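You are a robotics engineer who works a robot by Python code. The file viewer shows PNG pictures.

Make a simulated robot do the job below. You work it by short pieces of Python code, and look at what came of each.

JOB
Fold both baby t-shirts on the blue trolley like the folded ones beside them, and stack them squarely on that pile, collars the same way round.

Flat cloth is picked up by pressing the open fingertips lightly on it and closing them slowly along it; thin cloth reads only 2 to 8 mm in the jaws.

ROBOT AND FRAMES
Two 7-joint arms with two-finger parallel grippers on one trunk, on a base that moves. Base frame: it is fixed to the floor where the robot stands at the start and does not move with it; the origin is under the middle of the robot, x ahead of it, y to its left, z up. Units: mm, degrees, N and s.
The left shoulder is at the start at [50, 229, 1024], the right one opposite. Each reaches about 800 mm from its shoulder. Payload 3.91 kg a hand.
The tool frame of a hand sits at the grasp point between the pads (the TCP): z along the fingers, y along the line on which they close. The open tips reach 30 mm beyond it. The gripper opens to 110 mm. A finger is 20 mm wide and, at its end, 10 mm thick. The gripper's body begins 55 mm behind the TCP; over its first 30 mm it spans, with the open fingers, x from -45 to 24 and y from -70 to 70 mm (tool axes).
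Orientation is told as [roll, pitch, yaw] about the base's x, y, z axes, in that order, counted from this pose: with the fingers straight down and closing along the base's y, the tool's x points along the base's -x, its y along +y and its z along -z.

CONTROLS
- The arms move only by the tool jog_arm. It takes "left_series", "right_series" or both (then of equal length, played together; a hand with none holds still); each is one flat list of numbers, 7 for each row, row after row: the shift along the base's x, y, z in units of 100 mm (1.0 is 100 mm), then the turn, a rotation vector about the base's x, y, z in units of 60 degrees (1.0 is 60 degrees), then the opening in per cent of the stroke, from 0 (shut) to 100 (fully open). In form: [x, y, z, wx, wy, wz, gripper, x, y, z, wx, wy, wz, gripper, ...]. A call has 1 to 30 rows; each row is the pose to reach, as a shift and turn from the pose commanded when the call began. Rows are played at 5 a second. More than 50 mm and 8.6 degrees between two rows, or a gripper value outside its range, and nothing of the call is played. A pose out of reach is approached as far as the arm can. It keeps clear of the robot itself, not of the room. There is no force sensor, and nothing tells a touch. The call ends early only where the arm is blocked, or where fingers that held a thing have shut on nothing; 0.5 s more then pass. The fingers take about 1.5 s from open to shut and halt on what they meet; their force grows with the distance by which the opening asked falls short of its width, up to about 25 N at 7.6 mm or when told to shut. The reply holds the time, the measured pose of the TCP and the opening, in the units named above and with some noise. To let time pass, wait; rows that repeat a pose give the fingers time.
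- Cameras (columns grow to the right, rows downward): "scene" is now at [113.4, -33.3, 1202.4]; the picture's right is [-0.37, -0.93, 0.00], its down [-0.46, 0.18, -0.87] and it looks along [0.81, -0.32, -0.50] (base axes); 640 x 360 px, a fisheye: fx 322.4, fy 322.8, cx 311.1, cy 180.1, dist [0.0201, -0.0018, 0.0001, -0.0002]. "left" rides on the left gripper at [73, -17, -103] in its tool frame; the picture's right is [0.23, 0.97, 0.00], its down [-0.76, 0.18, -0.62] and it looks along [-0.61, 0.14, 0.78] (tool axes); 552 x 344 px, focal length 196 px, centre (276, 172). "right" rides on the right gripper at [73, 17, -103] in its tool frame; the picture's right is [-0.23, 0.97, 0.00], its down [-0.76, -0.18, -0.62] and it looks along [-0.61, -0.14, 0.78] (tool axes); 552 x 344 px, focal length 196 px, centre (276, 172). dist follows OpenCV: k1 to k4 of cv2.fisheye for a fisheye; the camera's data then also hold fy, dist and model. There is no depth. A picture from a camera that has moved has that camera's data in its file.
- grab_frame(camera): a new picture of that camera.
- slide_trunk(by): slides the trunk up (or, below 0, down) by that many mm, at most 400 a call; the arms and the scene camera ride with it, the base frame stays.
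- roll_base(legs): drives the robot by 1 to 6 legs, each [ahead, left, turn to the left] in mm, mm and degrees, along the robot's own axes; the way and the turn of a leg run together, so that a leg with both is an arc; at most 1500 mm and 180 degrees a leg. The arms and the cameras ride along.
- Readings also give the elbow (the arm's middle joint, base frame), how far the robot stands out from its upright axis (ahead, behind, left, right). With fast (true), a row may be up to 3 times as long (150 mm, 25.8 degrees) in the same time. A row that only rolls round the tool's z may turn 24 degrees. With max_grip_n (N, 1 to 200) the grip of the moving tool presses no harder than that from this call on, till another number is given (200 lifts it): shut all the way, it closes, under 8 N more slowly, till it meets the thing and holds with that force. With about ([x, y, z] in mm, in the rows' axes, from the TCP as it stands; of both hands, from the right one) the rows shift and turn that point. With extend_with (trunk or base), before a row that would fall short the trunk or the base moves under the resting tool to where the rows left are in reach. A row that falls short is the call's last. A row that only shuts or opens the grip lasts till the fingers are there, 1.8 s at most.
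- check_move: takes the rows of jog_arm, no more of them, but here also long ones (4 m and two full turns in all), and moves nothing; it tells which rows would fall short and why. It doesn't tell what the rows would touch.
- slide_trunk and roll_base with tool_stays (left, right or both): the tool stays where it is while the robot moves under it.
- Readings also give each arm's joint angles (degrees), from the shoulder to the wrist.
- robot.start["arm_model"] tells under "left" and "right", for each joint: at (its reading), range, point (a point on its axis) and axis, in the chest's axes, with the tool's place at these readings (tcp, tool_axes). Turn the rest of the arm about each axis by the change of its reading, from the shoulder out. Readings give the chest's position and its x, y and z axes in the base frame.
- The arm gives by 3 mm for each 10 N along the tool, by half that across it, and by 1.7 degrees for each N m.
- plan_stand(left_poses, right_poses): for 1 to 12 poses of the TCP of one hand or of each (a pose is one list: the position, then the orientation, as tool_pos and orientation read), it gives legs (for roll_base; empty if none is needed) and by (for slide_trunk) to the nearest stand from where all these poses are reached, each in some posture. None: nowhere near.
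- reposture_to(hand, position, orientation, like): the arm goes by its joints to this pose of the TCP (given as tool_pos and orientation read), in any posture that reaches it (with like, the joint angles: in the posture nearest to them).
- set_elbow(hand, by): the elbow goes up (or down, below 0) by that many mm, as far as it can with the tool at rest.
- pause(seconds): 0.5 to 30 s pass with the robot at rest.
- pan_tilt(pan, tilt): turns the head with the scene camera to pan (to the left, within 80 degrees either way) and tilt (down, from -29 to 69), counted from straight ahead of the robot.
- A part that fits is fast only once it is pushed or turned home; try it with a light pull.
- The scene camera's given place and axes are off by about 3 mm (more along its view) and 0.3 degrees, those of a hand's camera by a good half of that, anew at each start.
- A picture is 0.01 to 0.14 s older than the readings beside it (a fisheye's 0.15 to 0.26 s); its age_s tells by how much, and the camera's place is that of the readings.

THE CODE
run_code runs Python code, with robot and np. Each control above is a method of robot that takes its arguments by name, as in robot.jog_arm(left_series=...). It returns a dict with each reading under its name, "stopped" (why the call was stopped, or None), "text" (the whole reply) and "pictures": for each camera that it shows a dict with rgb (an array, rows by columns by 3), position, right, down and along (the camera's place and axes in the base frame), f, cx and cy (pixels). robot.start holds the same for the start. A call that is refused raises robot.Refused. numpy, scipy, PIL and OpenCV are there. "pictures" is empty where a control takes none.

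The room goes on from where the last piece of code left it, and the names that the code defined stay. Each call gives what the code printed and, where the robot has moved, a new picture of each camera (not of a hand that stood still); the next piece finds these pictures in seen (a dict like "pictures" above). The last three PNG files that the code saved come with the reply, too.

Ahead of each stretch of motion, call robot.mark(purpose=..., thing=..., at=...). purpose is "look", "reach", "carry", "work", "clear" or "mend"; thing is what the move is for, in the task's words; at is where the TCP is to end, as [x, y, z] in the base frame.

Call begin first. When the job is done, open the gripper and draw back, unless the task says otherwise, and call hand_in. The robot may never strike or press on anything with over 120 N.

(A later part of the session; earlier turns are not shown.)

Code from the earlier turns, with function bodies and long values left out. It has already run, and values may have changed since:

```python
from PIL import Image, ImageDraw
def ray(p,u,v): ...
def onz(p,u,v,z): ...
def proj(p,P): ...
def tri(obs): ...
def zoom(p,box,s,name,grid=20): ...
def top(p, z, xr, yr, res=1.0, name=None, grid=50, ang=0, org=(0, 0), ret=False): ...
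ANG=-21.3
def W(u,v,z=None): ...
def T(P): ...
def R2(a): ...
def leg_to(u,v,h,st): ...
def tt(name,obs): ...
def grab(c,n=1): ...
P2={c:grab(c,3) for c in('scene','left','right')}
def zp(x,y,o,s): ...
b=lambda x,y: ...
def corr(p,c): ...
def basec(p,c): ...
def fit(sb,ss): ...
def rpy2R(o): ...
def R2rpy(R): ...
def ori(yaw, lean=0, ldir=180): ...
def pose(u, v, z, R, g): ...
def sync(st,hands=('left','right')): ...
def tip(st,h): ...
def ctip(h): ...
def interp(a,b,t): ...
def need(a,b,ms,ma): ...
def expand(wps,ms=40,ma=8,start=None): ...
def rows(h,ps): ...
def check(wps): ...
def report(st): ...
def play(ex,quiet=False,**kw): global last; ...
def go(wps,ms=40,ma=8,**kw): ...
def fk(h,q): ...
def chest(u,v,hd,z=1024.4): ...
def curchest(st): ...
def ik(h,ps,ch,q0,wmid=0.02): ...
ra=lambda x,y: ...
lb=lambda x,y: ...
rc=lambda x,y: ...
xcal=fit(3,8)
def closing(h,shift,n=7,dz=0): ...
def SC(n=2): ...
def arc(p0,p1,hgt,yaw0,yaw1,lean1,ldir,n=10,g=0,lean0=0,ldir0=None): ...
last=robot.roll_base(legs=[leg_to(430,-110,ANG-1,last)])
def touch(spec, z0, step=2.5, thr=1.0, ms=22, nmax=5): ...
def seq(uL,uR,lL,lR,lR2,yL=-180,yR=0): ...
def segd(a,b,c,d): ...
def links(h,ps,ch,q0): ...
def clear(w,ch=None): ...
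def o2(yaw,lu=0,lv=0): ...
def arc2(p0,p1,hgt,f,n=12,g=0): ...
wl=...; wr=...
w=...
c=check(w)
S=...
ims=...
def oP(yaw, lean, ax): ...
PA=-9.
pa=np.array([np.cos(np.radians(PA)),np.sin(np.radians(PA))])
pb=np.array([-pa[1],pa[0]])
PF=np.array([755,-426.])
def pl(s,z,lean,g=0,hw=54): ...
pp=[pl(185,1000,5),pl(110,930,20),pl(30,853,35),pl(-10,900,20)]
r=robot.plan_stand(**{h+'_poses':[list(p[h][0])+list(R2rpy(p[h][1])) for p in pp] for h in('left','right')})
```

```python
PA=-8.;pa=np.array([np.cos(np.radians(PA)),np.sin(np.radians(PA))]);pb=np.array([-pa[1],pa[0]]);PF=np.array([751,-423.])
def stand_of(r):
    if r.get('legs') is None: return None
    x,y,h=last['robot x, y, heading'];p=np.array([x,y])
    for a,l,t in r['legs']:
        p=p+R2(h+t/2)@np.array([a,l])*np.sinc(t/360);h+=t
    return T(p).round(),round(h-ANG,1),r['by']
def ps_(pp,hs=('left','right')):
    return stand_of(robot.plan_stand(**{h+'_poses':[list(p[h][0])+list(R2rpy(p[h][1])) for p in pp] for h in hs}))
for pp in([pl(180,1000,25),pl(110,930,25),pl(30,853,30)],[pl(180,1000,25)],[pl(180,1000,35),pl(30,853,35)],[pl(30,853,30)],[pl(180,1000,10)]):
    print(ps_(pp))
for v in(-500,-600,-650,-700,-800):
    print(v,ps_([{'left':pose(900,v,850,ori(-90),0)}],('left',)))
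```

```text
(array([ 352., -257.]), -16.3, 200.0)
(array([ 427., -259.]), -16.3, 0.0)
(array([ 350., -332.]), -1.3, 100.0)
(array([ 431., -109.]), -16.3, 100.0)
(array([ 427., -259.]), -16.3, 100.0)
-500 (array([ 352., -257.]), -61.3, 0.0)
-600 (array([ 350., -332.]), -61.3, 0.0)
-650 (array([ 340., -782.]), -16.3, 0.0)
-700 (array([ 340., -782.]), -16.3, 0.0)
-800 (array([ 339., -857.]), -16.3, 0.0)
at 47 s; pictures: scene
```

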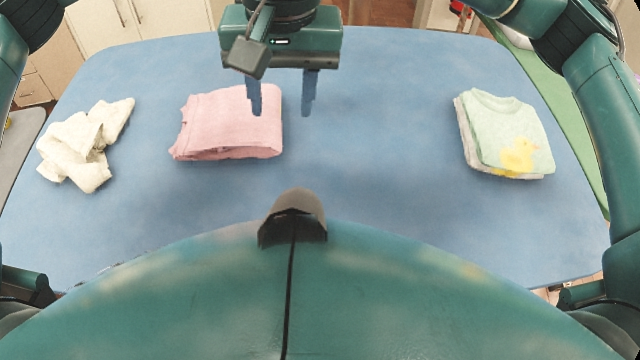

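```python
pick={'left':pose(923,-62,805,o2(-177.5,0,-6),44),'right':pose(820,-64,805,o2(2.5,-3,-6),44)}
up={'left':pose(923,-20,990,o2(-177.5,0,0),0),'right':pose(820,-24,990,o2(2.5,-3,-8),0)}
pp=[pick,up,pl(180,1000,22),pl(110,930,28),pl(30,853,32)]
for st in[(420,-200,-8),(420,-230,-5),(410,-240,-3),(420,-255,0),(400,-255,0)]:
    print(st);clear({h:[p[h] for p in pp] for h in('left','right')},chest(*st))
```

```text
(420, -200, -8)
0 err 0 0 fore-fore 100 Lfore-Rhand 100 Rfore-Lhand 114 hand-hand 107 [  99.   41. -102.   97.   93.  -88. -114.] [ 92. -14. -93.  75.  91. -81.  79.]
1 err 0 0 fore-fore 108 Lfore-Rhand 106 Rfore-Lhand 119 hand-hand 108 [ 122.   46. -102.   89.  112. -102. -126.] [117. -23. -86.  54. 114. -90.  70.]
2 err 0 0 fore-fore 108 Lfore-Rhand 108 Rfore-Lhand 108 hand-hand 108 [115. -13. -92.  52.  94. -90. -25.] [117.  46. -95.  94.  94. -89. -42.]
3 err 0 0 fore-fore 108 Lfore-Rhand 108 Rfore-Lhand 108 hand-hand 108 [113.  -6. -96.  84.  86. -84.  -0.] [109.  59. -91. 122.  81. -85. -27.]
4 err 0 3 fore-fore 108 Lfore-Rhand 108 Rfore-Lhand 108 hand-hand 108 [ 109.   -9. -100.  102.   76.  -85.   23.] [ 90.  69. -86. 144.  63. -84. -14.]
(420, -230, -5)
0 err 0 0 fore-fore 95 Lfore-Rhand 95 Rfore-Lhand 114 hand-hand 107 [  99.   41. -102.   95.   93.  -88. -119.] [ 92. -16. -92.  71.  91. -81.  80.]
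1 err 0 8 fore-fore 114 Lfore-Rhand 110 Rfore-Lhand 126 hand-hand 112 [ 121.   45. -102.   87.  111. -102. -131.] [120. -23. -90.  54. 118. -86.  71.]
2 err 0 0 fore-fore 108 Lfore-Rhand 108 Rfore-Lhand 108 hand-hand 108 [116. -10. -92.  57.  95. -88. -26.] [119.  47. -96.  98.  94. -90. -36.]
3 err 0 0 fore-fore 108 Lfore-Rhand 108 Rfore-Lhand 108 hand-hand 108 [114.  -4. -96.  88.  86. -83.  -1.] [111.  59. -93. 125.  81. -86. -21.]
4 err 0 13 fore-fore 107 Lfore-Rhand 107 Rfore-Lhand 106 hand-hand 106 [ 110.   -7. -101.  107.   75.  -83.   23.] [ 92.  65. -86. 144.  66. -89.  -8.]
(410, -240, -3)
0 err 0 0 fore-fore 91 Lfore-Rhand 91 Rfore-Lhand 114 hand-hand 107 [  98.   38. -101.   91.   93.  -88. -122.] [ 92. -16. -92.  68.  90. -82.  79.]
1 err 0 9 fore-fore 112 Lfore-Rhand 108 Rfore-Lhand 128 hand-hand 113 [ 120.   42. -102.   82.  111. -102. -135.] [118. -23. -90.  51. 117. -87.  70.]
2 err 0 0 fore-fore 108 Lfore-Rhand 108 Rfore-Lhand 108 hand-hand 108 [115. -12. -92.  54.  94. -88. -29.] [119.  47. -96.  98.  93. -90. -35.]
3 err 0 0 fore-fore 108 Lfore-Rhand 108 Rfore-Lhand 108 hand-hand 108 [113.  -4. -95.  86.  85. -82.  -4.] [111.  59. -93. 125.  81. -87. -19.]
4 err 0 12 fore-fore 106 Lfore-Rhand 106 Rfore-Lhand 106 hand-hand 106 [ 109.   -6. -100.  106.   74.  -83.   20.] [ 93.  65. -88. 144.  65. -89.  -6.]
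(420, -255, 0)
0 err 0 0 fore-fore 89 Lfore-Rhand 89 Rfore-Lhand 114 hand-hand 107 [  98.   36. -101.   91.   93.  -88. -124.] [ 92. -15. -92.  70.  90. -82.  83.]
1 err 0 6 fore-fore 105 Lfore-Rhand 101 Rfore-Lhand 124 hand-hand 111 [ 119.   40. -101.   81.  111. -101. -136.] [118. -23. -90.  51. 116. -88.  73.]
2 err 0 0 fore-fore 108 Lfore-Rhand 108 Rfore-Lhand 108 hand-hand 108 [116. -12. -91.  57.  96. -88. -28.] [121.  51. -96. 103.  94. -92. -31.]
3 err 0 0 fore-fore 108 Lfore-Rhand 108 Rfore-Lhand 108 hand-hand 108 [114.  -5. -95.  89.  86. -82.  -3.] [113.  62. -94. 129.  82. -89. -15.]
4 err 0 28 fore-fore 104 Lfore-Rhand 104 Rfore-Lhand 104 hand-hand 104 [ 109.   -7. -100.  109.   74.  -82.   20.] [ 93.  63. -86. 144.  69. -93.  -2.]
(400, -255, 0)
0 err 0 0 fore-fore 84 Lfore-Rhand 84 Rfore-Lhand 114 hand-hand 107 [  97.   34. -101.   85.   93.  -88. -127.] [ 91. -16. -92.  65.  90. -82.  79.]
1 err 0 10 fore-fore 108 Lfore-Rhand 103 Rfore-Lhand 129 hand-hand 113 [ 118.   37. -101.   75.  110. -102. -140.] [117. -23. -90.  47. 115. -88.  70.]
2 err 0 0 fore-fore 108 Lfore-Rhand 108 Rfore-Lhand 108 hand-hand 108 [114. -14. -91.  50.  94. -88. -33.] [120.  49. -96.  98.  93. -91. -33.]
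3 err 0 0 fore-fore 108 Lfore-Rhand 108 Rfore-Lhand 108 hand-hand 108 [112.  -5. -95.  85.  85. -82.  -7.] [112.  60. -94. 125.  81. -88. -17.]
4 err 0 13 fore-fore 105 Lfore-Rhand 105 Rfore-Lhand 104 hand-hand 104 [ 108.   -5. -100.  106.   73.  -82.   16.] [ 95.  64. -90. 144.  65. -91.  -2.]
at 47 s; pictures: none, as the robot has not moved
```

```python
spec={'left':(926,-62,o2(-177.5,0,-6),46),'right':(818,-65,o2(2.5,-3,-6),46)}
w={h:[pose(s[0],s[1],850,s[2],s[3])] for h,s in spec.items()}
c=check({h:w[h]+[pose(s[0],s[1],805,s[2],s[3])] for h,s in spec.items()});print(c)
if c.startswith('every'):
    robot.mark(purpose="reach",thing="fold edge of the folded pink t-shirt",at=[float(x) for x in W(926,-62,836)])
    ex=expand({h:w[h]+[pose(s[0],s[1],806 if h=='left' else 808,s[2],s[3])] for h,s in spec.items()},ms=[28,15]);play(ex,quiet=True)
    e={h:tip(last,h)[2]-ctip(h)[2] for h in spec};print(e)
    if min(e.values())<1: touch(spec,{h:ctip(h)[2]-(2.5 if e[h]<1 else 0) for h in spec},step=2)
    zoom(grab('left'),(150,50,400,210),4,'a.png',0);zoom(grab('right'),(170,50,420,210),4,'b.png',0)
```

```text
every row is in reach
{'left': np.float64(2.1761978835622813), 'right': np.float64(1.311440930170079)}
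at 48 s; pictures: scene, right, left, a.png, b.png
```

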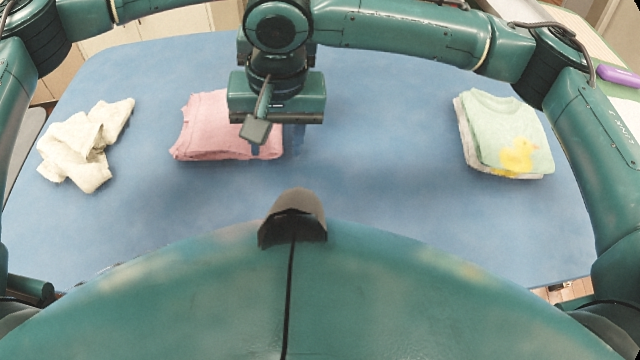

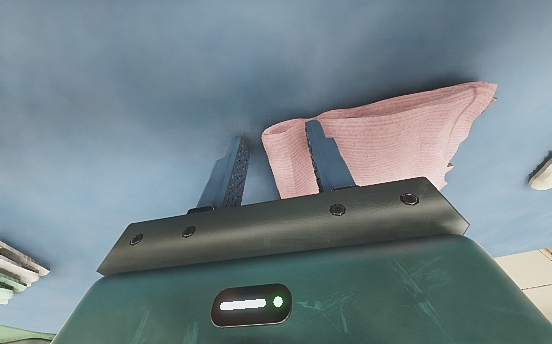

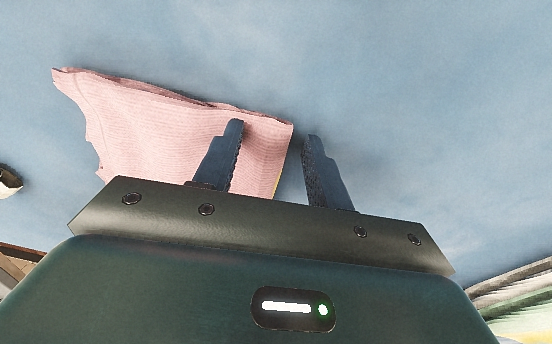

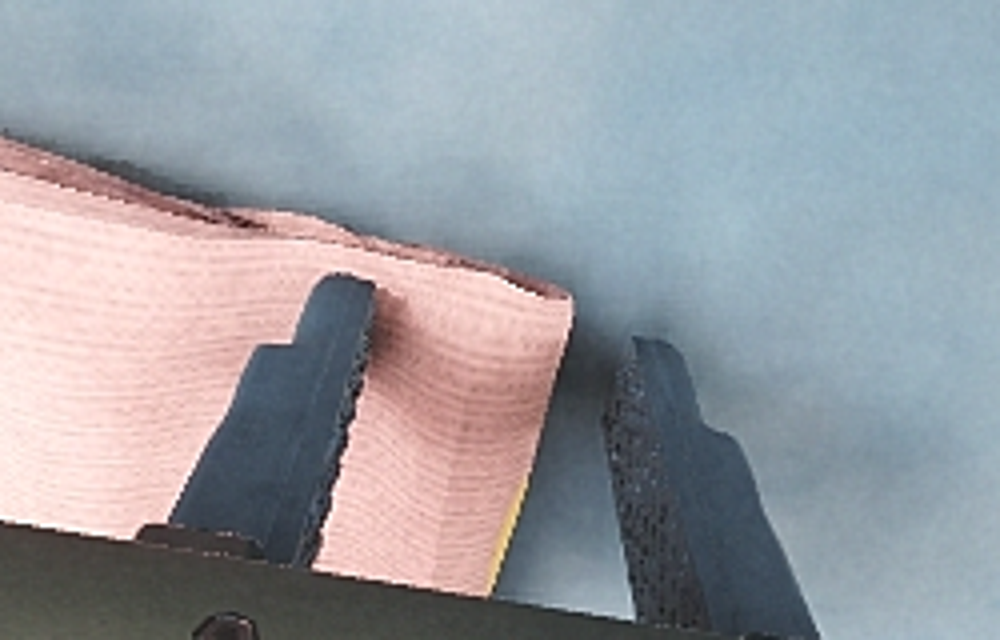

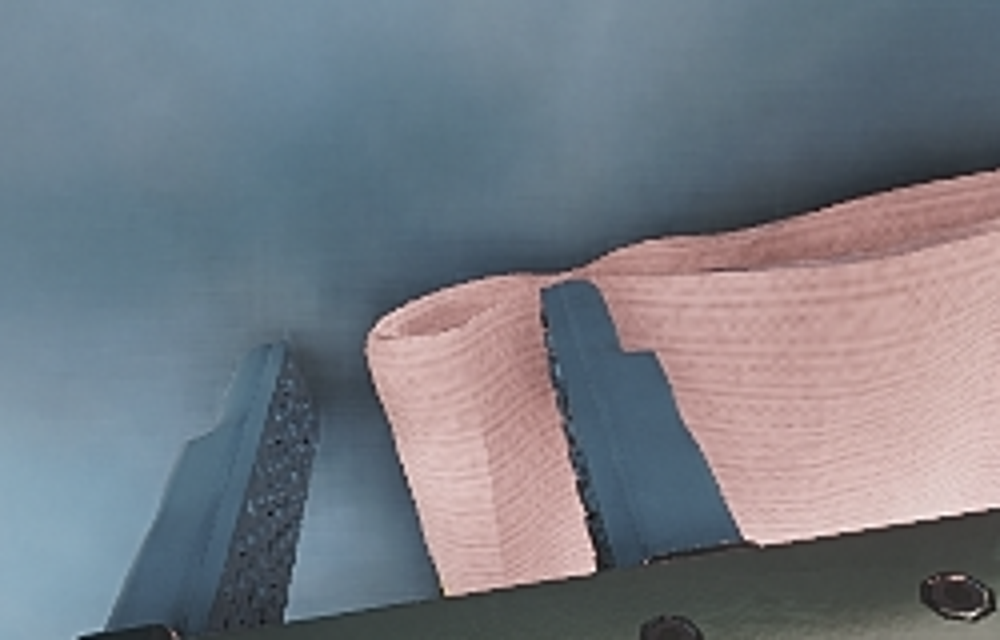

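```python
robot.mark(purpose="carry",thing="folded pink t-shirt to the pile",at=[float(x) for x in pl(30,853,32)['left'][0]])
play({'left':closing('left',[0,17],n=9,dz=-0.5),'right':closing('right',[0,17],n=9,dz=-1)})
zoom(grab('left'),(150,50,400,210),4,'a.png',0);zoom(grab('right'),(170,50,420,210),4,'b.png',0)
```

```text
left tip [925.3 -46.3 809.4] cmd [926.  -45.  805.5] grip 8.1 q [97.9, 18.3, -100.6, 83.7, 95.9, -88.2, -112.1] elb [ 782.  193. 1062.]
right tip [818.6 -48.3 810.3] cmd [818. -48. 807.] grip 8.4 q [85.4, 8.6, -84.7, 99.5, 82.9, -89.2, 86.9] elb [ 783. -370. 1002.]
t 50.7 stopped None base [ 430.6 -109.2] -1.3000000000000007 chest z 1024.5
at 51 s; pictures: scene, right, left, a.png, b.png
```

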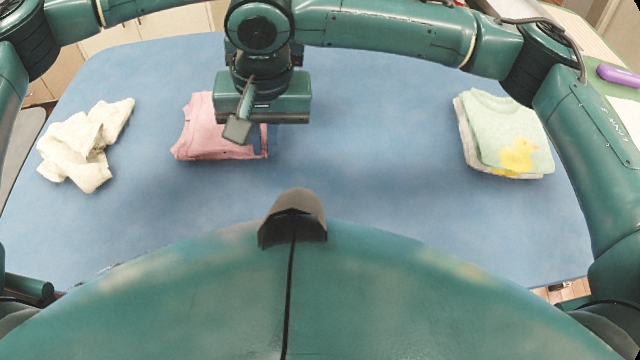

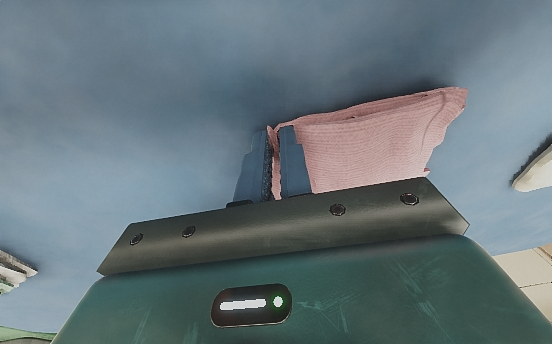

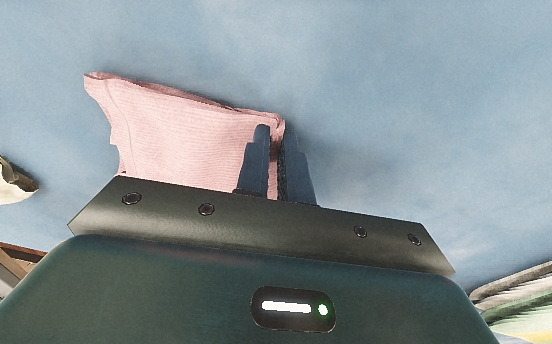

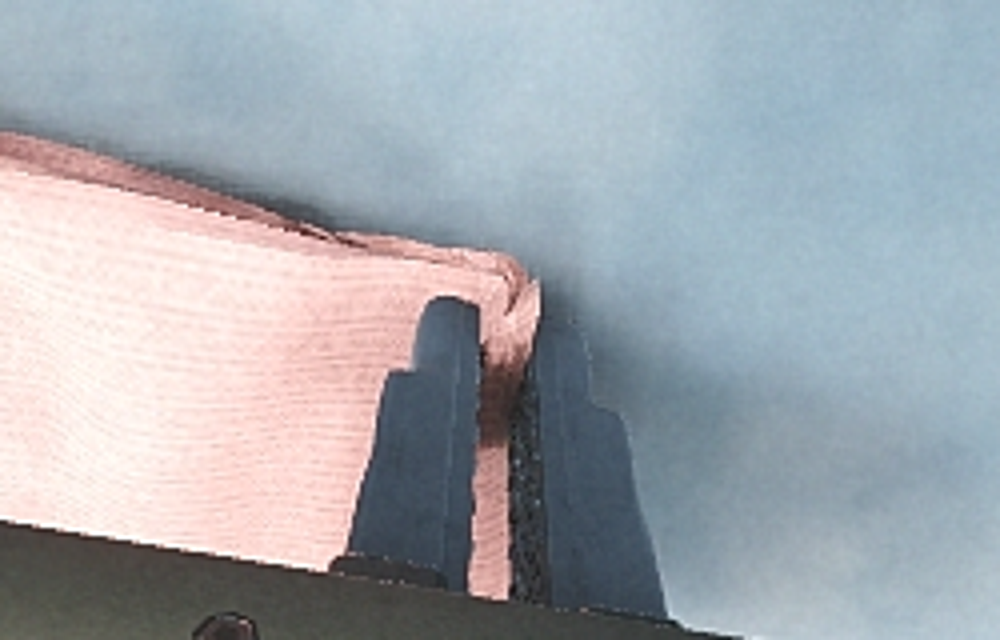

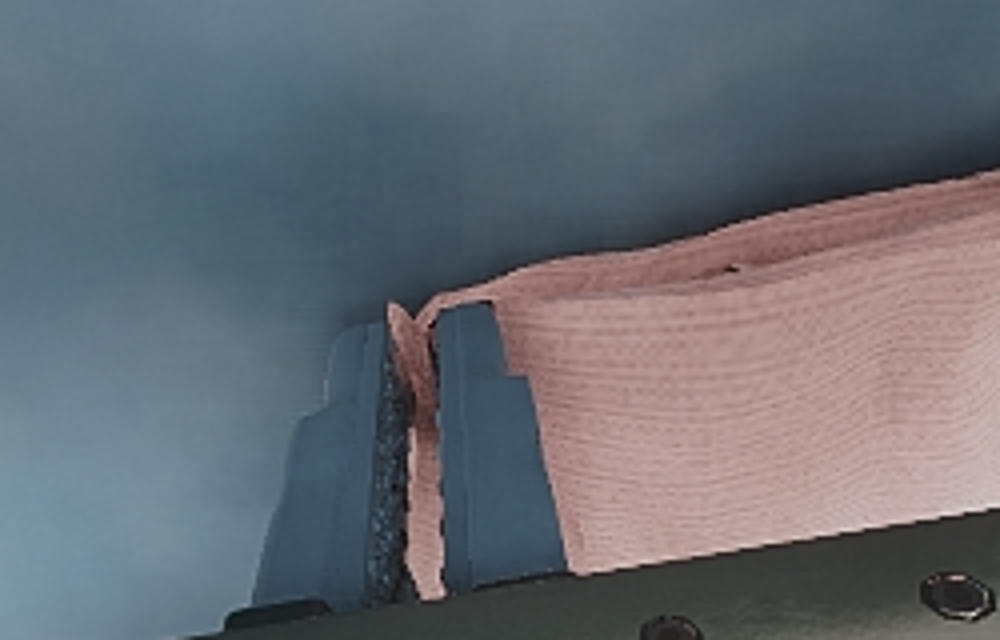

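```python
def pair(u,v,z,A,lean,g=0,hw=54,out=(0,3),dz=(0,1.5),du=(0,0)):
    a=np.array([np.cos(np.radians(A)),np.sin(np.radians(A))]);b=np.array([-a[1],a[0]]);c=np.array([u,v]);o={}
    for i,(h,s,y) in enumerate((('left',1,-90),('right',-1,90))):
        lv=-lean*a+s*out[i]*b
        o[h]=pose(*(c+s*hw*b+du[i]*a),z+dz[i],o2(y+A,*lv),g)
    return o
def seqp(ps): return {h:[p[h] for p in ps] for h in('left','right')}
w=seqp([pair(872,-42,850,-88.4,-8),pair(872,-22,910,-88.4,-8),pair(872,0,965,-88,-6),pair(872,-40,1005,-75,0),pair(880,-150,1015,-25,15)])
c=check(w);print(c)
if c.startswith('every'):
    go(w,ms=[16,22,24,26,26],ma=6)
    S=SC();zoom(S,(180,0,520,220),4,'a.png',0)
```

```text
every row is in reach
left tip [ 902.1 -101.6 1014.5] cmd [ 902.8 -101.1 1015. ] grip 7.0 q [121.7, 19.1, -94.0, 88.9, 109.0, -86.5, -43.7] elb [ 741.  198. 1181.]
right tip [ 857.1 -198.9 1016.5] cmd [ 857.2 -198.9 1016.5] grip 7.0 q [120.0, 27.6, -87.2, 102.3, 104.5, -99.8, 9.5] elb [ 718. -468. 1168.]
t 55.5 stopped None base [ 430.7 -109.1] -1.3000000000000007 chest z 1024.5
at 56 s; pictures: scene, right, left, a.png
```

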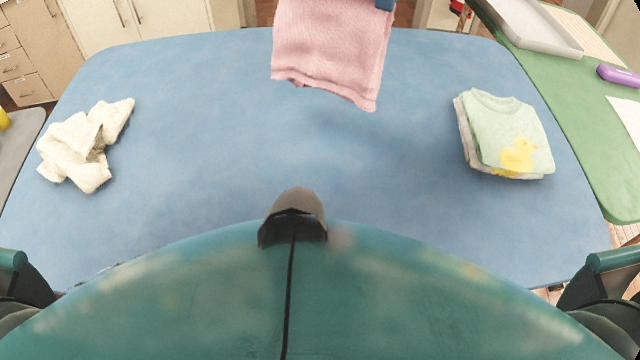

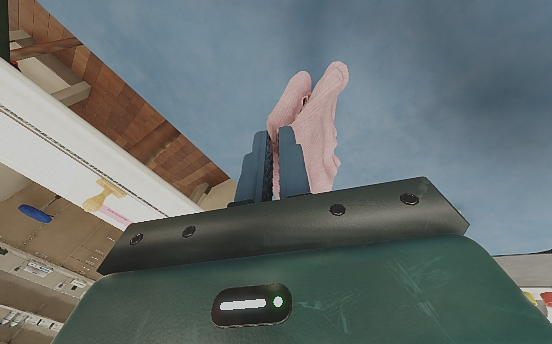

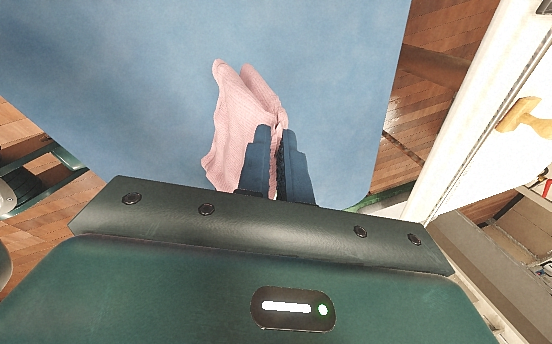

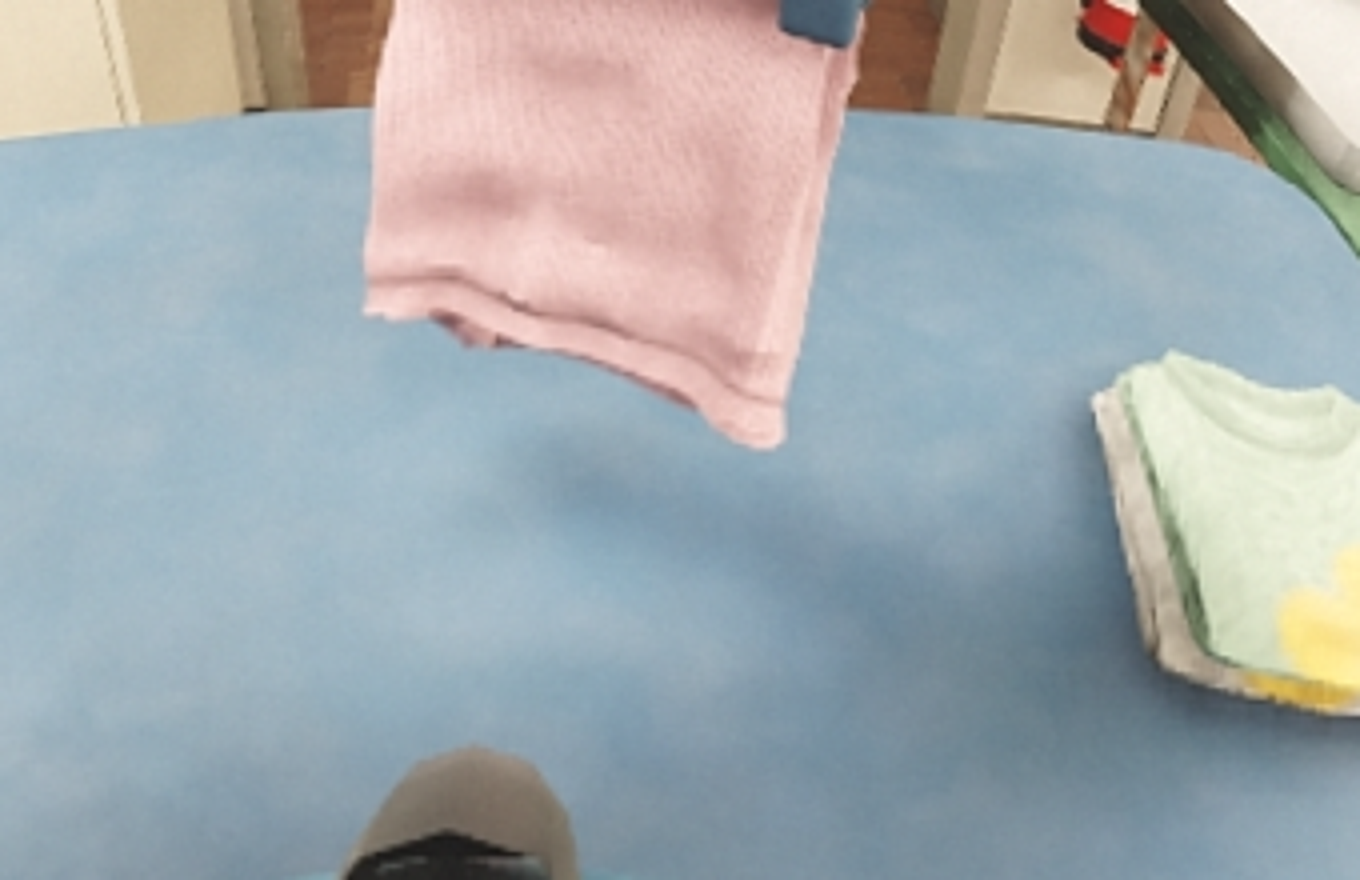

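```python
last=robot.roll_base(legs=[leg_to(400,-200,ANG-16,last)]);sync(last);report(last)
def pp_(s,z,lean,g=0,t=0,A=None,**k):
    c=PF+s*pa+t*pb;return pair(c[0],c[1],z,PA if A is None else A,lean,g,**k)
w=seqp([pp_(185,1012,25)])
c=check(w);print(c)
if c.startswith('every') and not last['stopped']:
    go(w,ms=22,ma=6)
    S=SC();PL=grab('left',2);PR=grab('right',2)
    zoom(S,(260,0,540,200),4.5,'a.png',10);zoom(PL,(130,0,400,200),4,'b.png',10);zoom(PR,(170,0,440,200),4,'c.png',10)
```

```text
left tip [ 859.  -312.5 1015. ] cmd [ 859.  -312.5 1015. ] grip 7.0 q [121.6, 19.2, -94.0, 88.7, 109.0, -86.6, -43.8] elb [ 778.   19. 1180.]
right tip [ 789.6 -395.  1016.4] cmd [ 789.6 -395.  1016.4] grip 7.0 q [120.0, 27.5, -87.2, 102.2, 104.5, -99.8, 9.5] elb [ 587. -619. 1167.]
t 57.9 stopped None base [ 401.4 -195.6] -16.099999999999998 chest z 1024.6
every row is in reach
left tip [ 941.  -395.7 1011.1] cmd [ 941.7 -395.3 1012. ] grip 6.7 q [120.3, -2.9, -102.6, 59.0, 99.9, -84.8, -22.3] elb [ 758.  -98. 1177.]
right tip [ 927.2 -502.  1013.6] cmd [ 926.7 -502.2 1013.5] grip 7.0 q [111.1, 32.8, -87.5, 80.5, 91.2, -85.7, -49.0] elb [ 587. -646. 1123.]
t 60.7 stopped None base [ 401.2 -195.8] -16.099999999999998 chest z 1024.8
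at 64 s; pictures: scene, right, left, a.png, b.png, c.png
```

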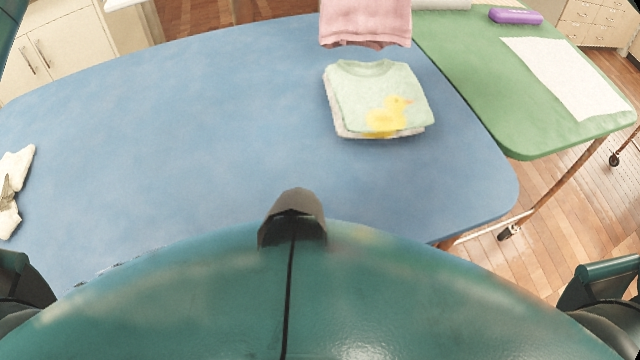

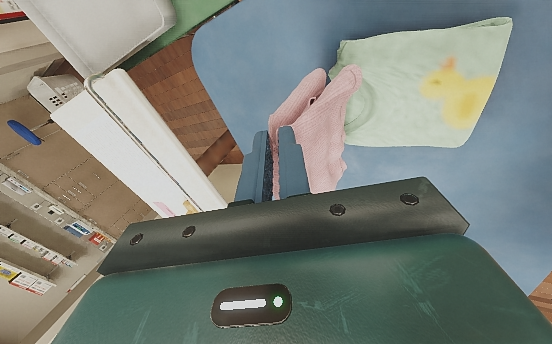

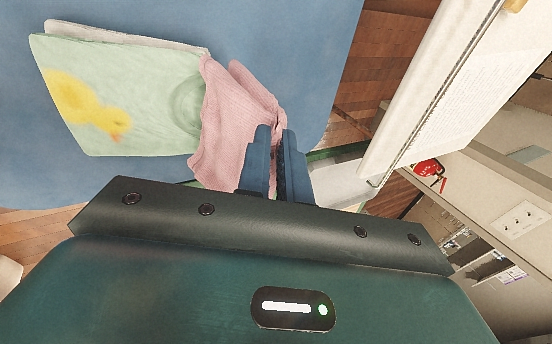

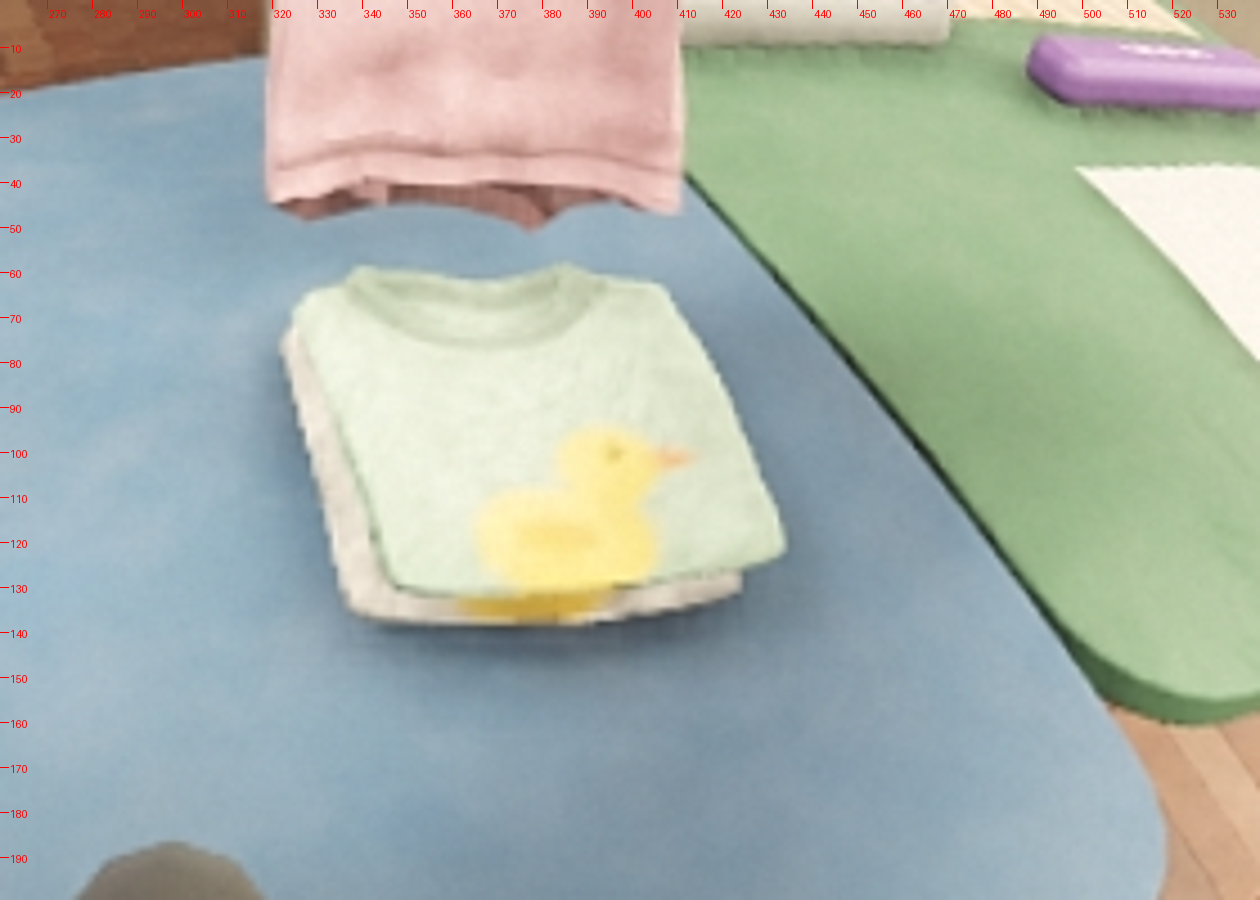

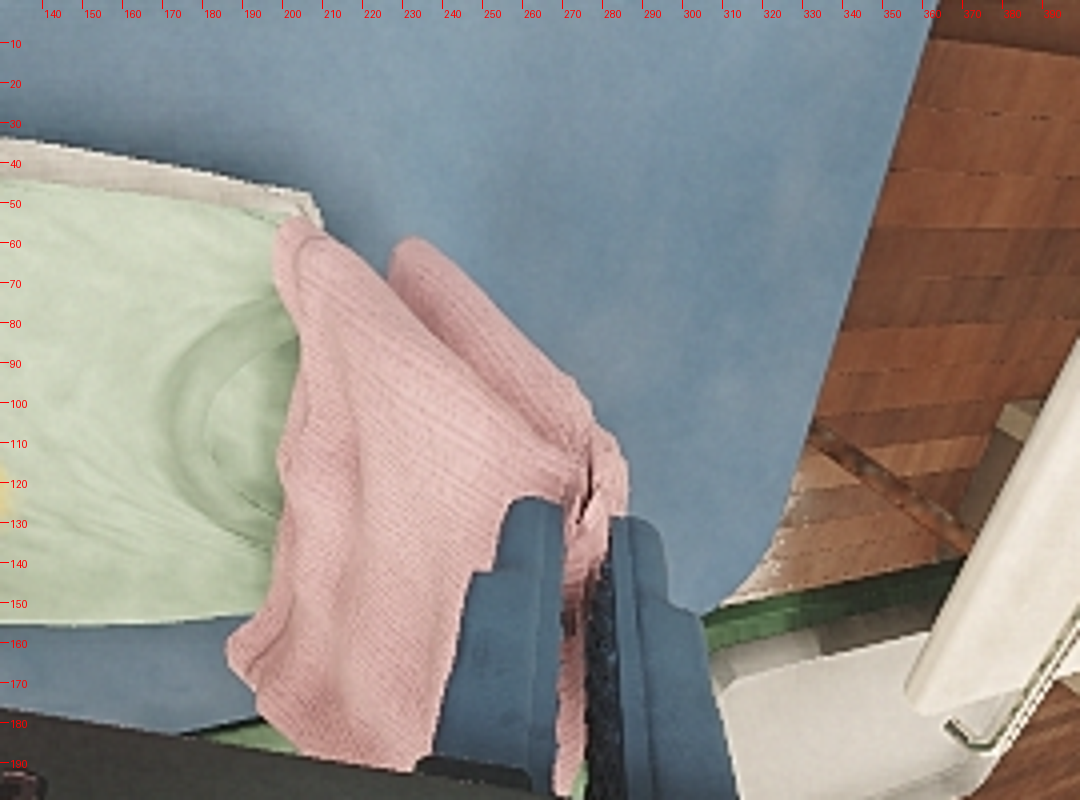

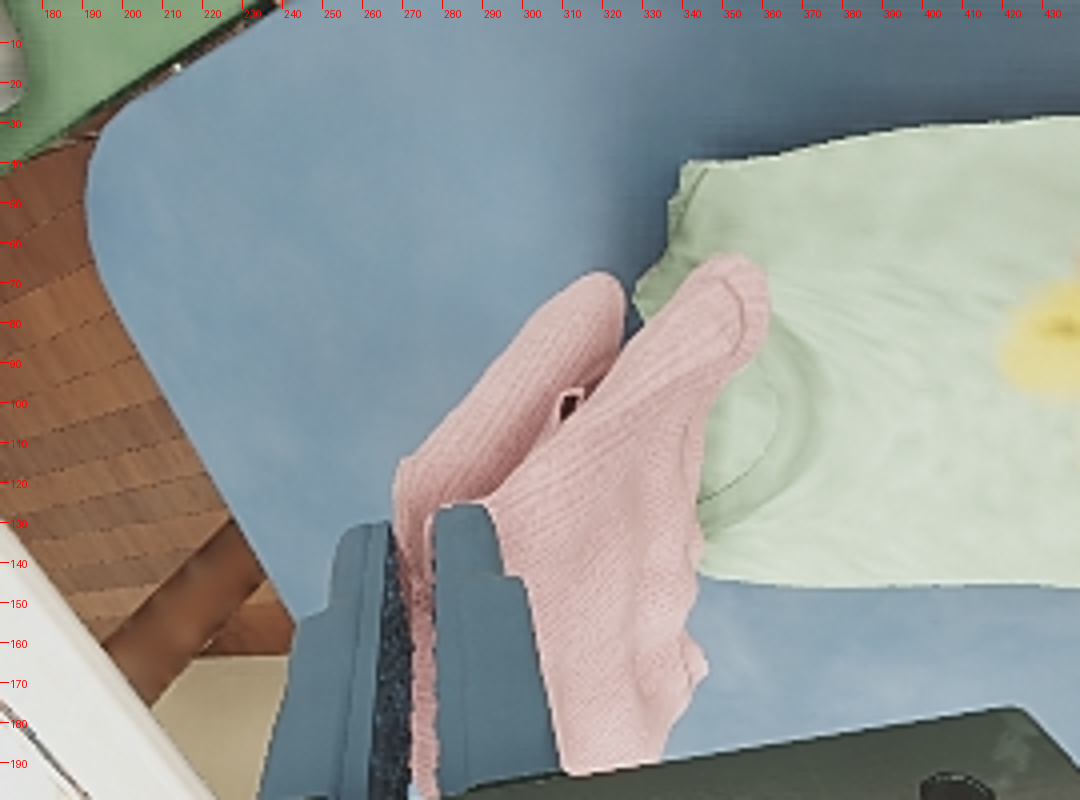

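```python
sa=lambda x,y:zp(x,y,(260,0),4.5);lb=lambda x,y:zp(x,y,(130,0),4);rc=lambda x,y:zp(x,y,(170,0),4)
tt('hemL',[(S,*sa(270,202)),(PL,*lb(288,222)),(PR,*rc(703,668))])
tt('hemR',[(S,*sa(678,211)),(PL,*lb(230,655)),(PR,*rc(750,258))])
tt('eye',[(S,*sa(615,453)),(PR,*rc(1066,325))])
tt('farR',[(S,*sa(664,285)),(PR,*rc(700,165))])
ims=[np.array(top(p,838,(700,980),(-560,-300),0.45,None,20,ANG)) for p in (S,PL,PR)]
Image.fromarray(np.hstack(ims)).save('a.png')
```

```text
hemL [ 913.5 -364.9  886.3] [2.2 5.  4.9]
hemR [ 877.  -505.6  885.3] [1.7 7.9 8.1]
eye [ 809.8 -454.1  836.4] [2.8 2.8]
farR [ 902.6 -524.3  832.7] [3. 3.]
at 64 s; pictures: a.png
```

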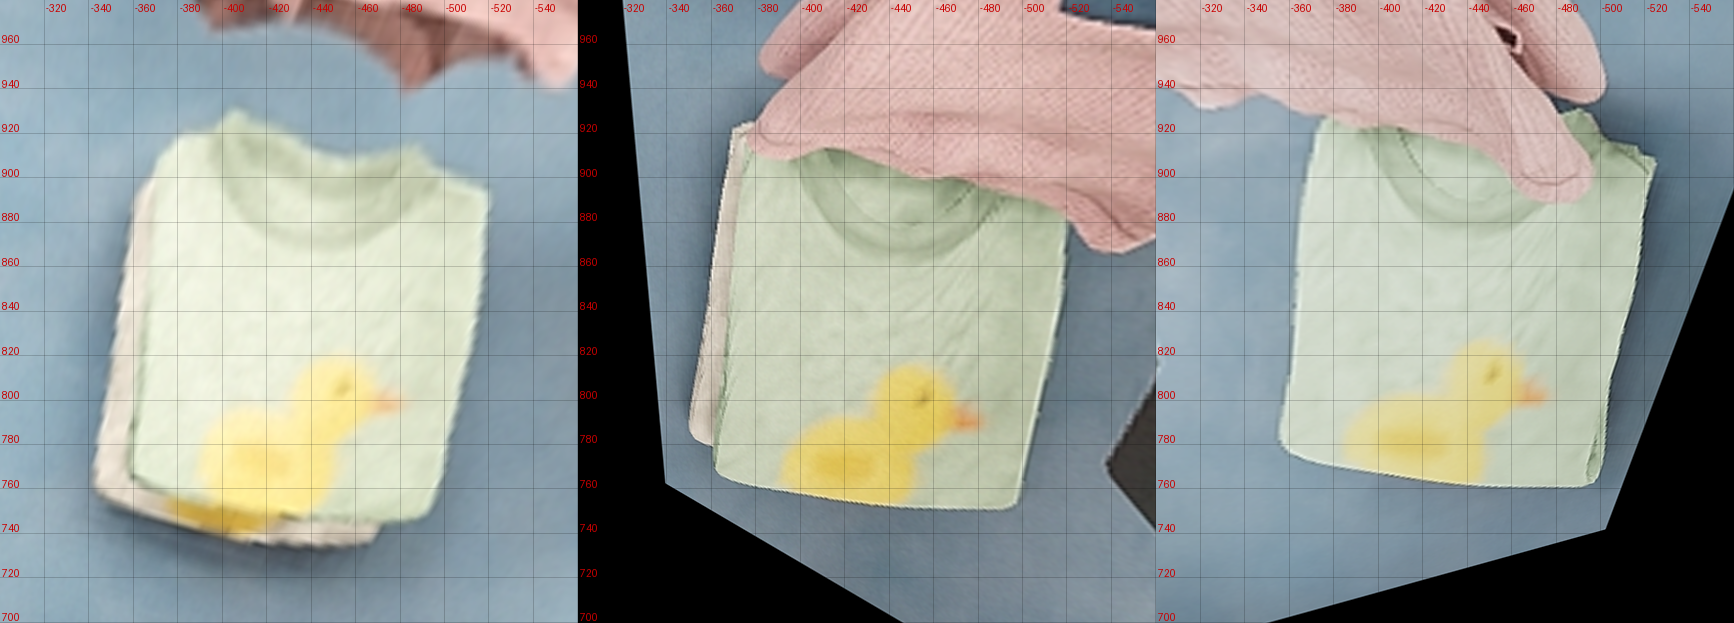

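```python
w=seqp([pp_(215,988,30,t=2),pp_(212,960,32,t=2),pp_(165,954,34,t=2),pp_(118,940,36,t=2),pp_(78,914,36,t=2),pp_(50,884,36,t=2),pp_(34,860,36,t=2)])
c=check(w);print(c)
if c.startswith('every'):
    go(w,ms=[20,16,17,17,17,15,12],ma=6)
    S=SC();PL=grab('left',2);PR=grab('right',2)
    ims=[np.array(top(p,858,(700,980),(-560,-300),0.45,None,20,ANG)) for p in (S,PL,PR)]
    Image.fromarray(np.hstack(ims)).save('a.png')
    zoom(S,(260,0,540,200),4.5,'b.png',10)
```

```text
every row is in reach
left tip [ 792.3 -372.2  860. ] cmd [ 792.5 -372.3  860. ] grip 6.7 q [120.7, -4.0, -111.7, 107.1, 80.3, -75.4, 29.6] elb [ 757. -103. 1176.]
right tip [ 777.5 -479.   862.3] cmd [ 777.4 -479.2  861.5] grip 7.0 q [98.0, 58.5, -95.2, 135.6, 60.8, -73.8, -15.5] elb [ 487. -725. 1049.]
t 68.0 stopped None base [ 401.3 -195.9] -16.099999999999998 chest z 1025.4
at 68 s; pictures: scene, right, left, a.png, b.png
```

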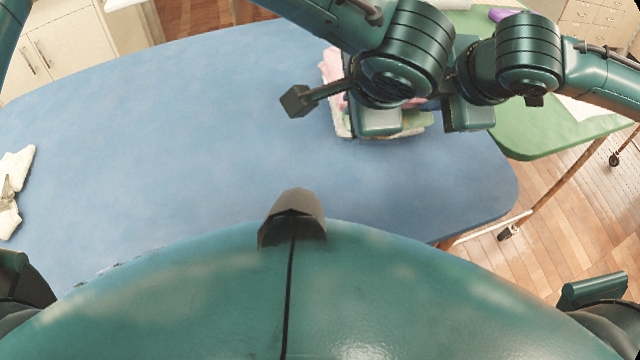

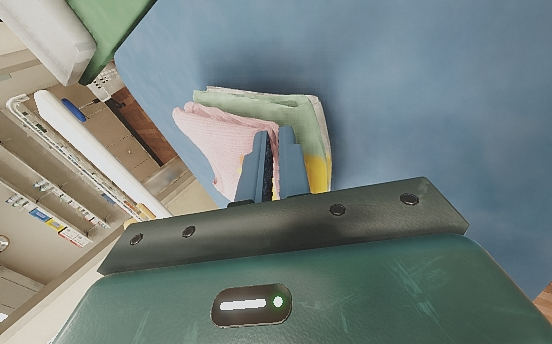

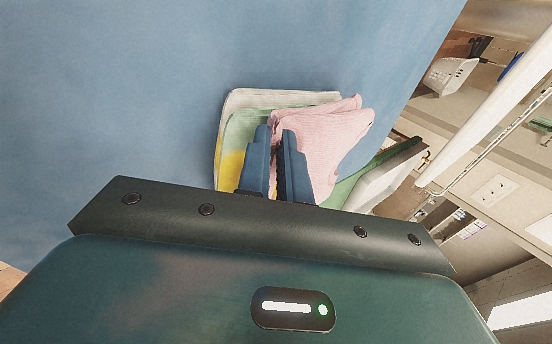

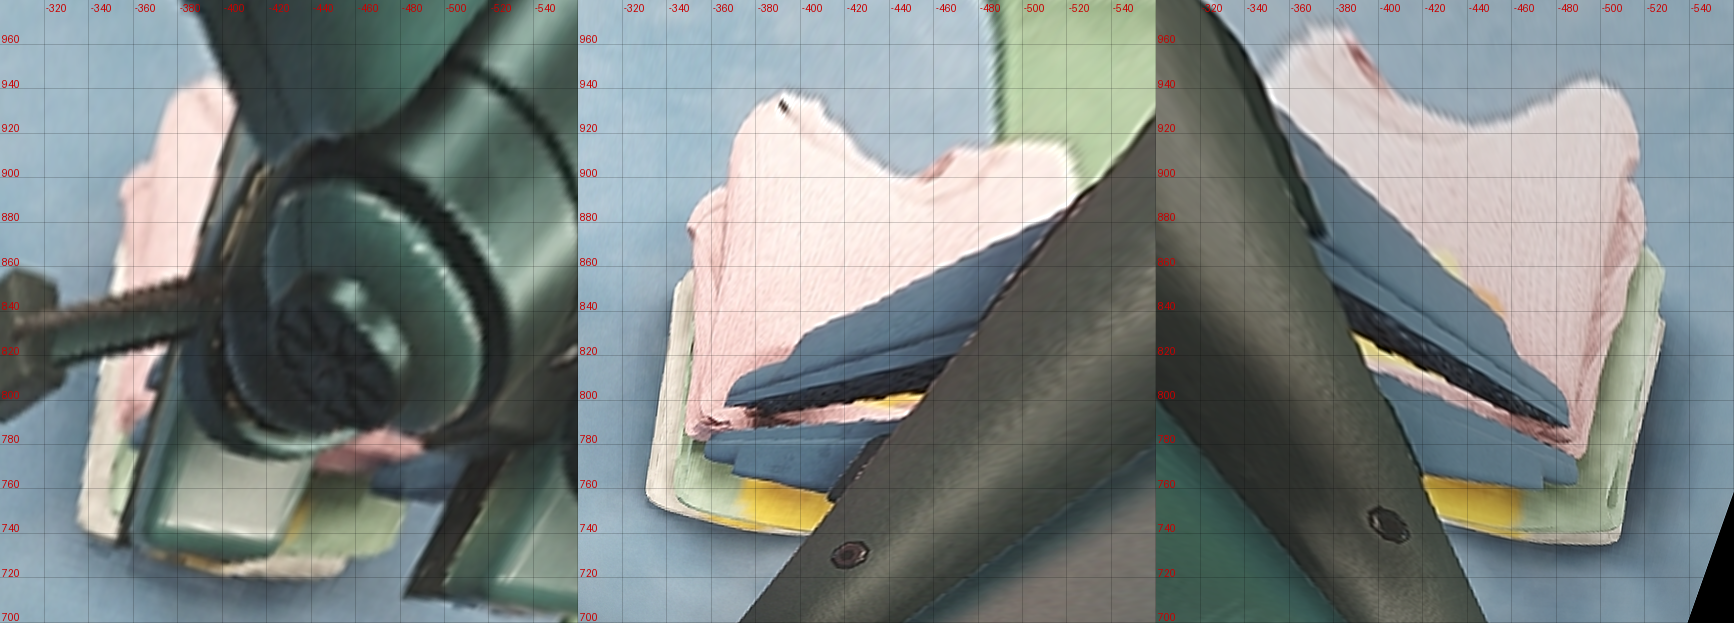

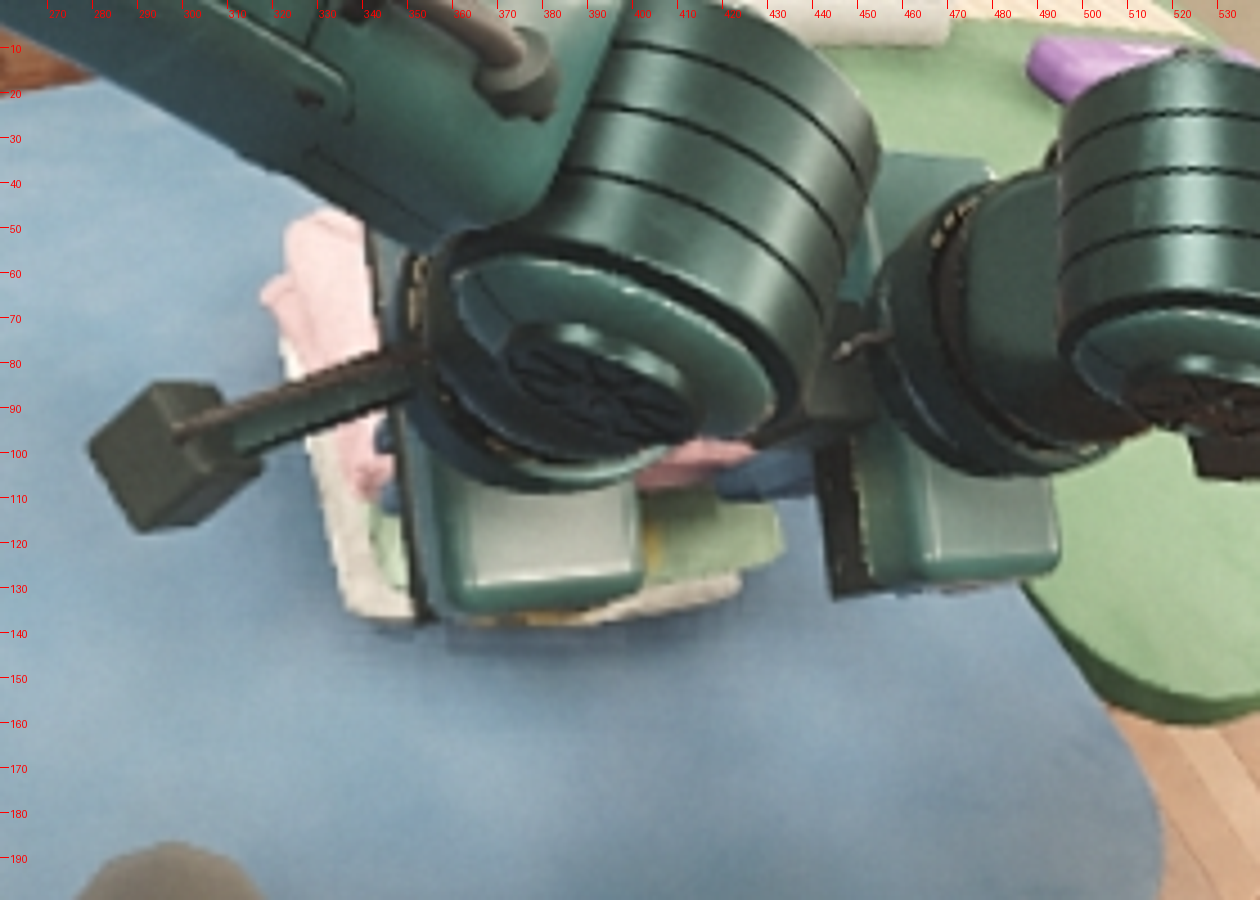

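```python
zoom(PL,(200,70,400,215),6,'a.png',10);zoom(PR,(160,70,350,215),6,'b.png',10)
```

```text
at 68 s; pictures: a.png, b.png
```

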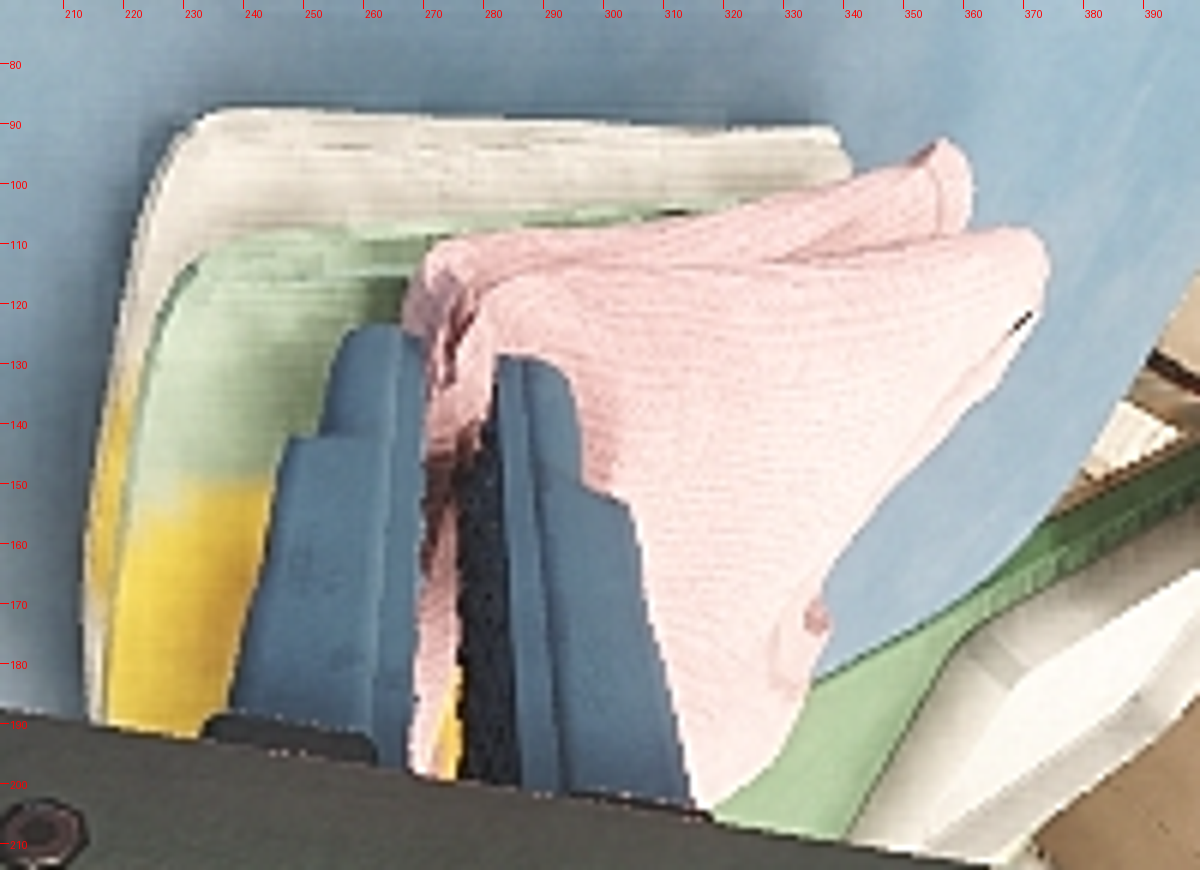

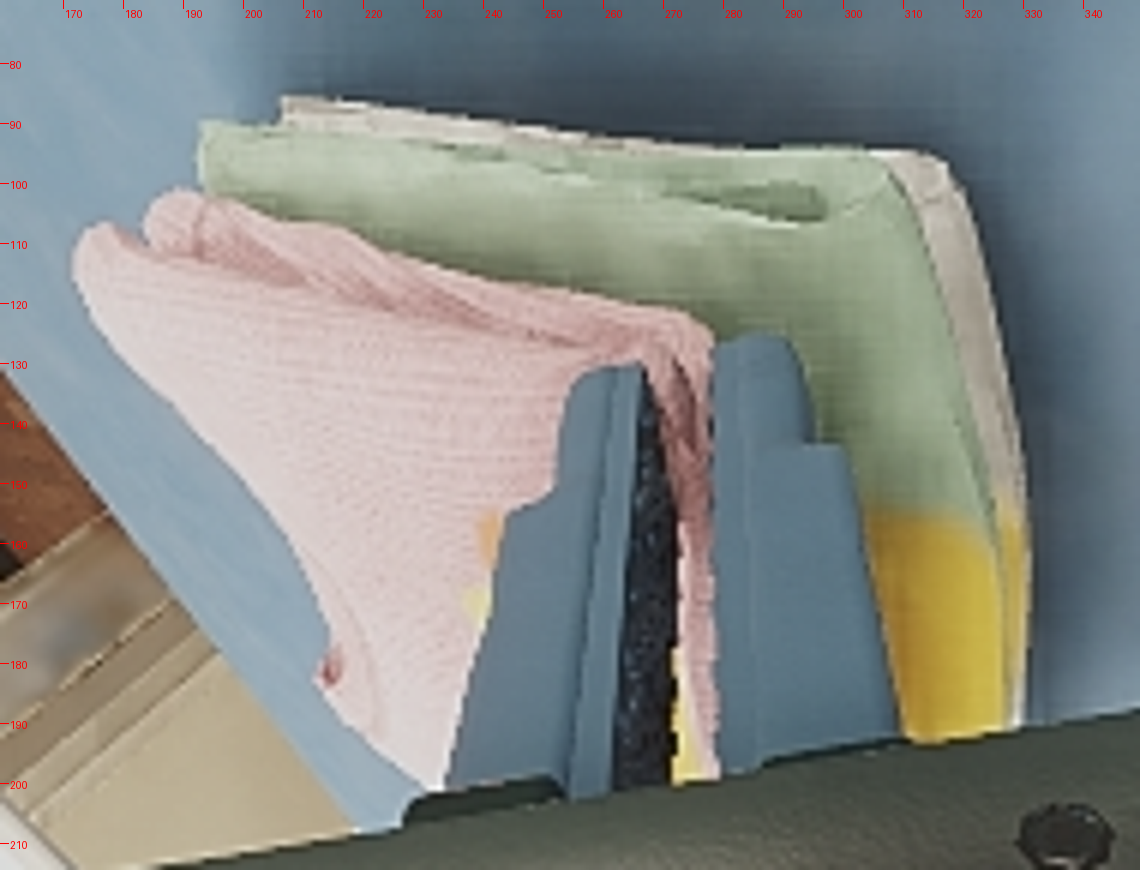

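```python
w=seqp([pp_(31,856,26,t=0),pp_(19,859,14,g=30),pp_(19,859,14,g=30),pp_(-10,864,8,g=32),pp_(-20,910,8,g=34,hw=60)])
w['left'].append(pose(800,-250,960,ori(-90,10,180),50));w['right'].append(pose(760,-520,990,ori(75,10,180),50))
c=check(w);print(c)
if c.startswith('every'):
    robot.mark(purpose="clear",thing="folded pink t-shirt on the pile",at=[float(x) for x in w['left'][-1][0]])
    go(w,ms=[10,6,10,10,25,35])
    S=SC();PL=grab('left',2);PR=grab('right',2)
    ims=[np.array(top(p,858,(700,980),(-560,-300),0.45,None,20,ANG)) for p in (S,PL,PR)]
    Image.fromarray(np.hstack(ims)).save('a.png')
    zoom(S,(290,20,470,160),7,'b.png',10)
```

```text
every row is in reach
left tip [ 799.5 -249.8  960.2] cmd [ 800. -250.  960.] grip 50.4 q [123.7, 25.0, -98.7, 107.8, 111.0, -87.7, 5.8] elb [ 773.   51. 1183.]
right tip [ 759.  -520.6  990.5] cmd [ 760. -520.  990.] grip 50.4 q [116.0, 51.5, -87.9, 107.3, 106.0, -98.9, -33.1] elb [ 502. -704. 1117.]
t 71.5 stopped None base [ 401.3 -195.9] -16.099999999999998 chest z 1024.2
at 71 s; pictures: scene, right, left, a.png, b.png
```

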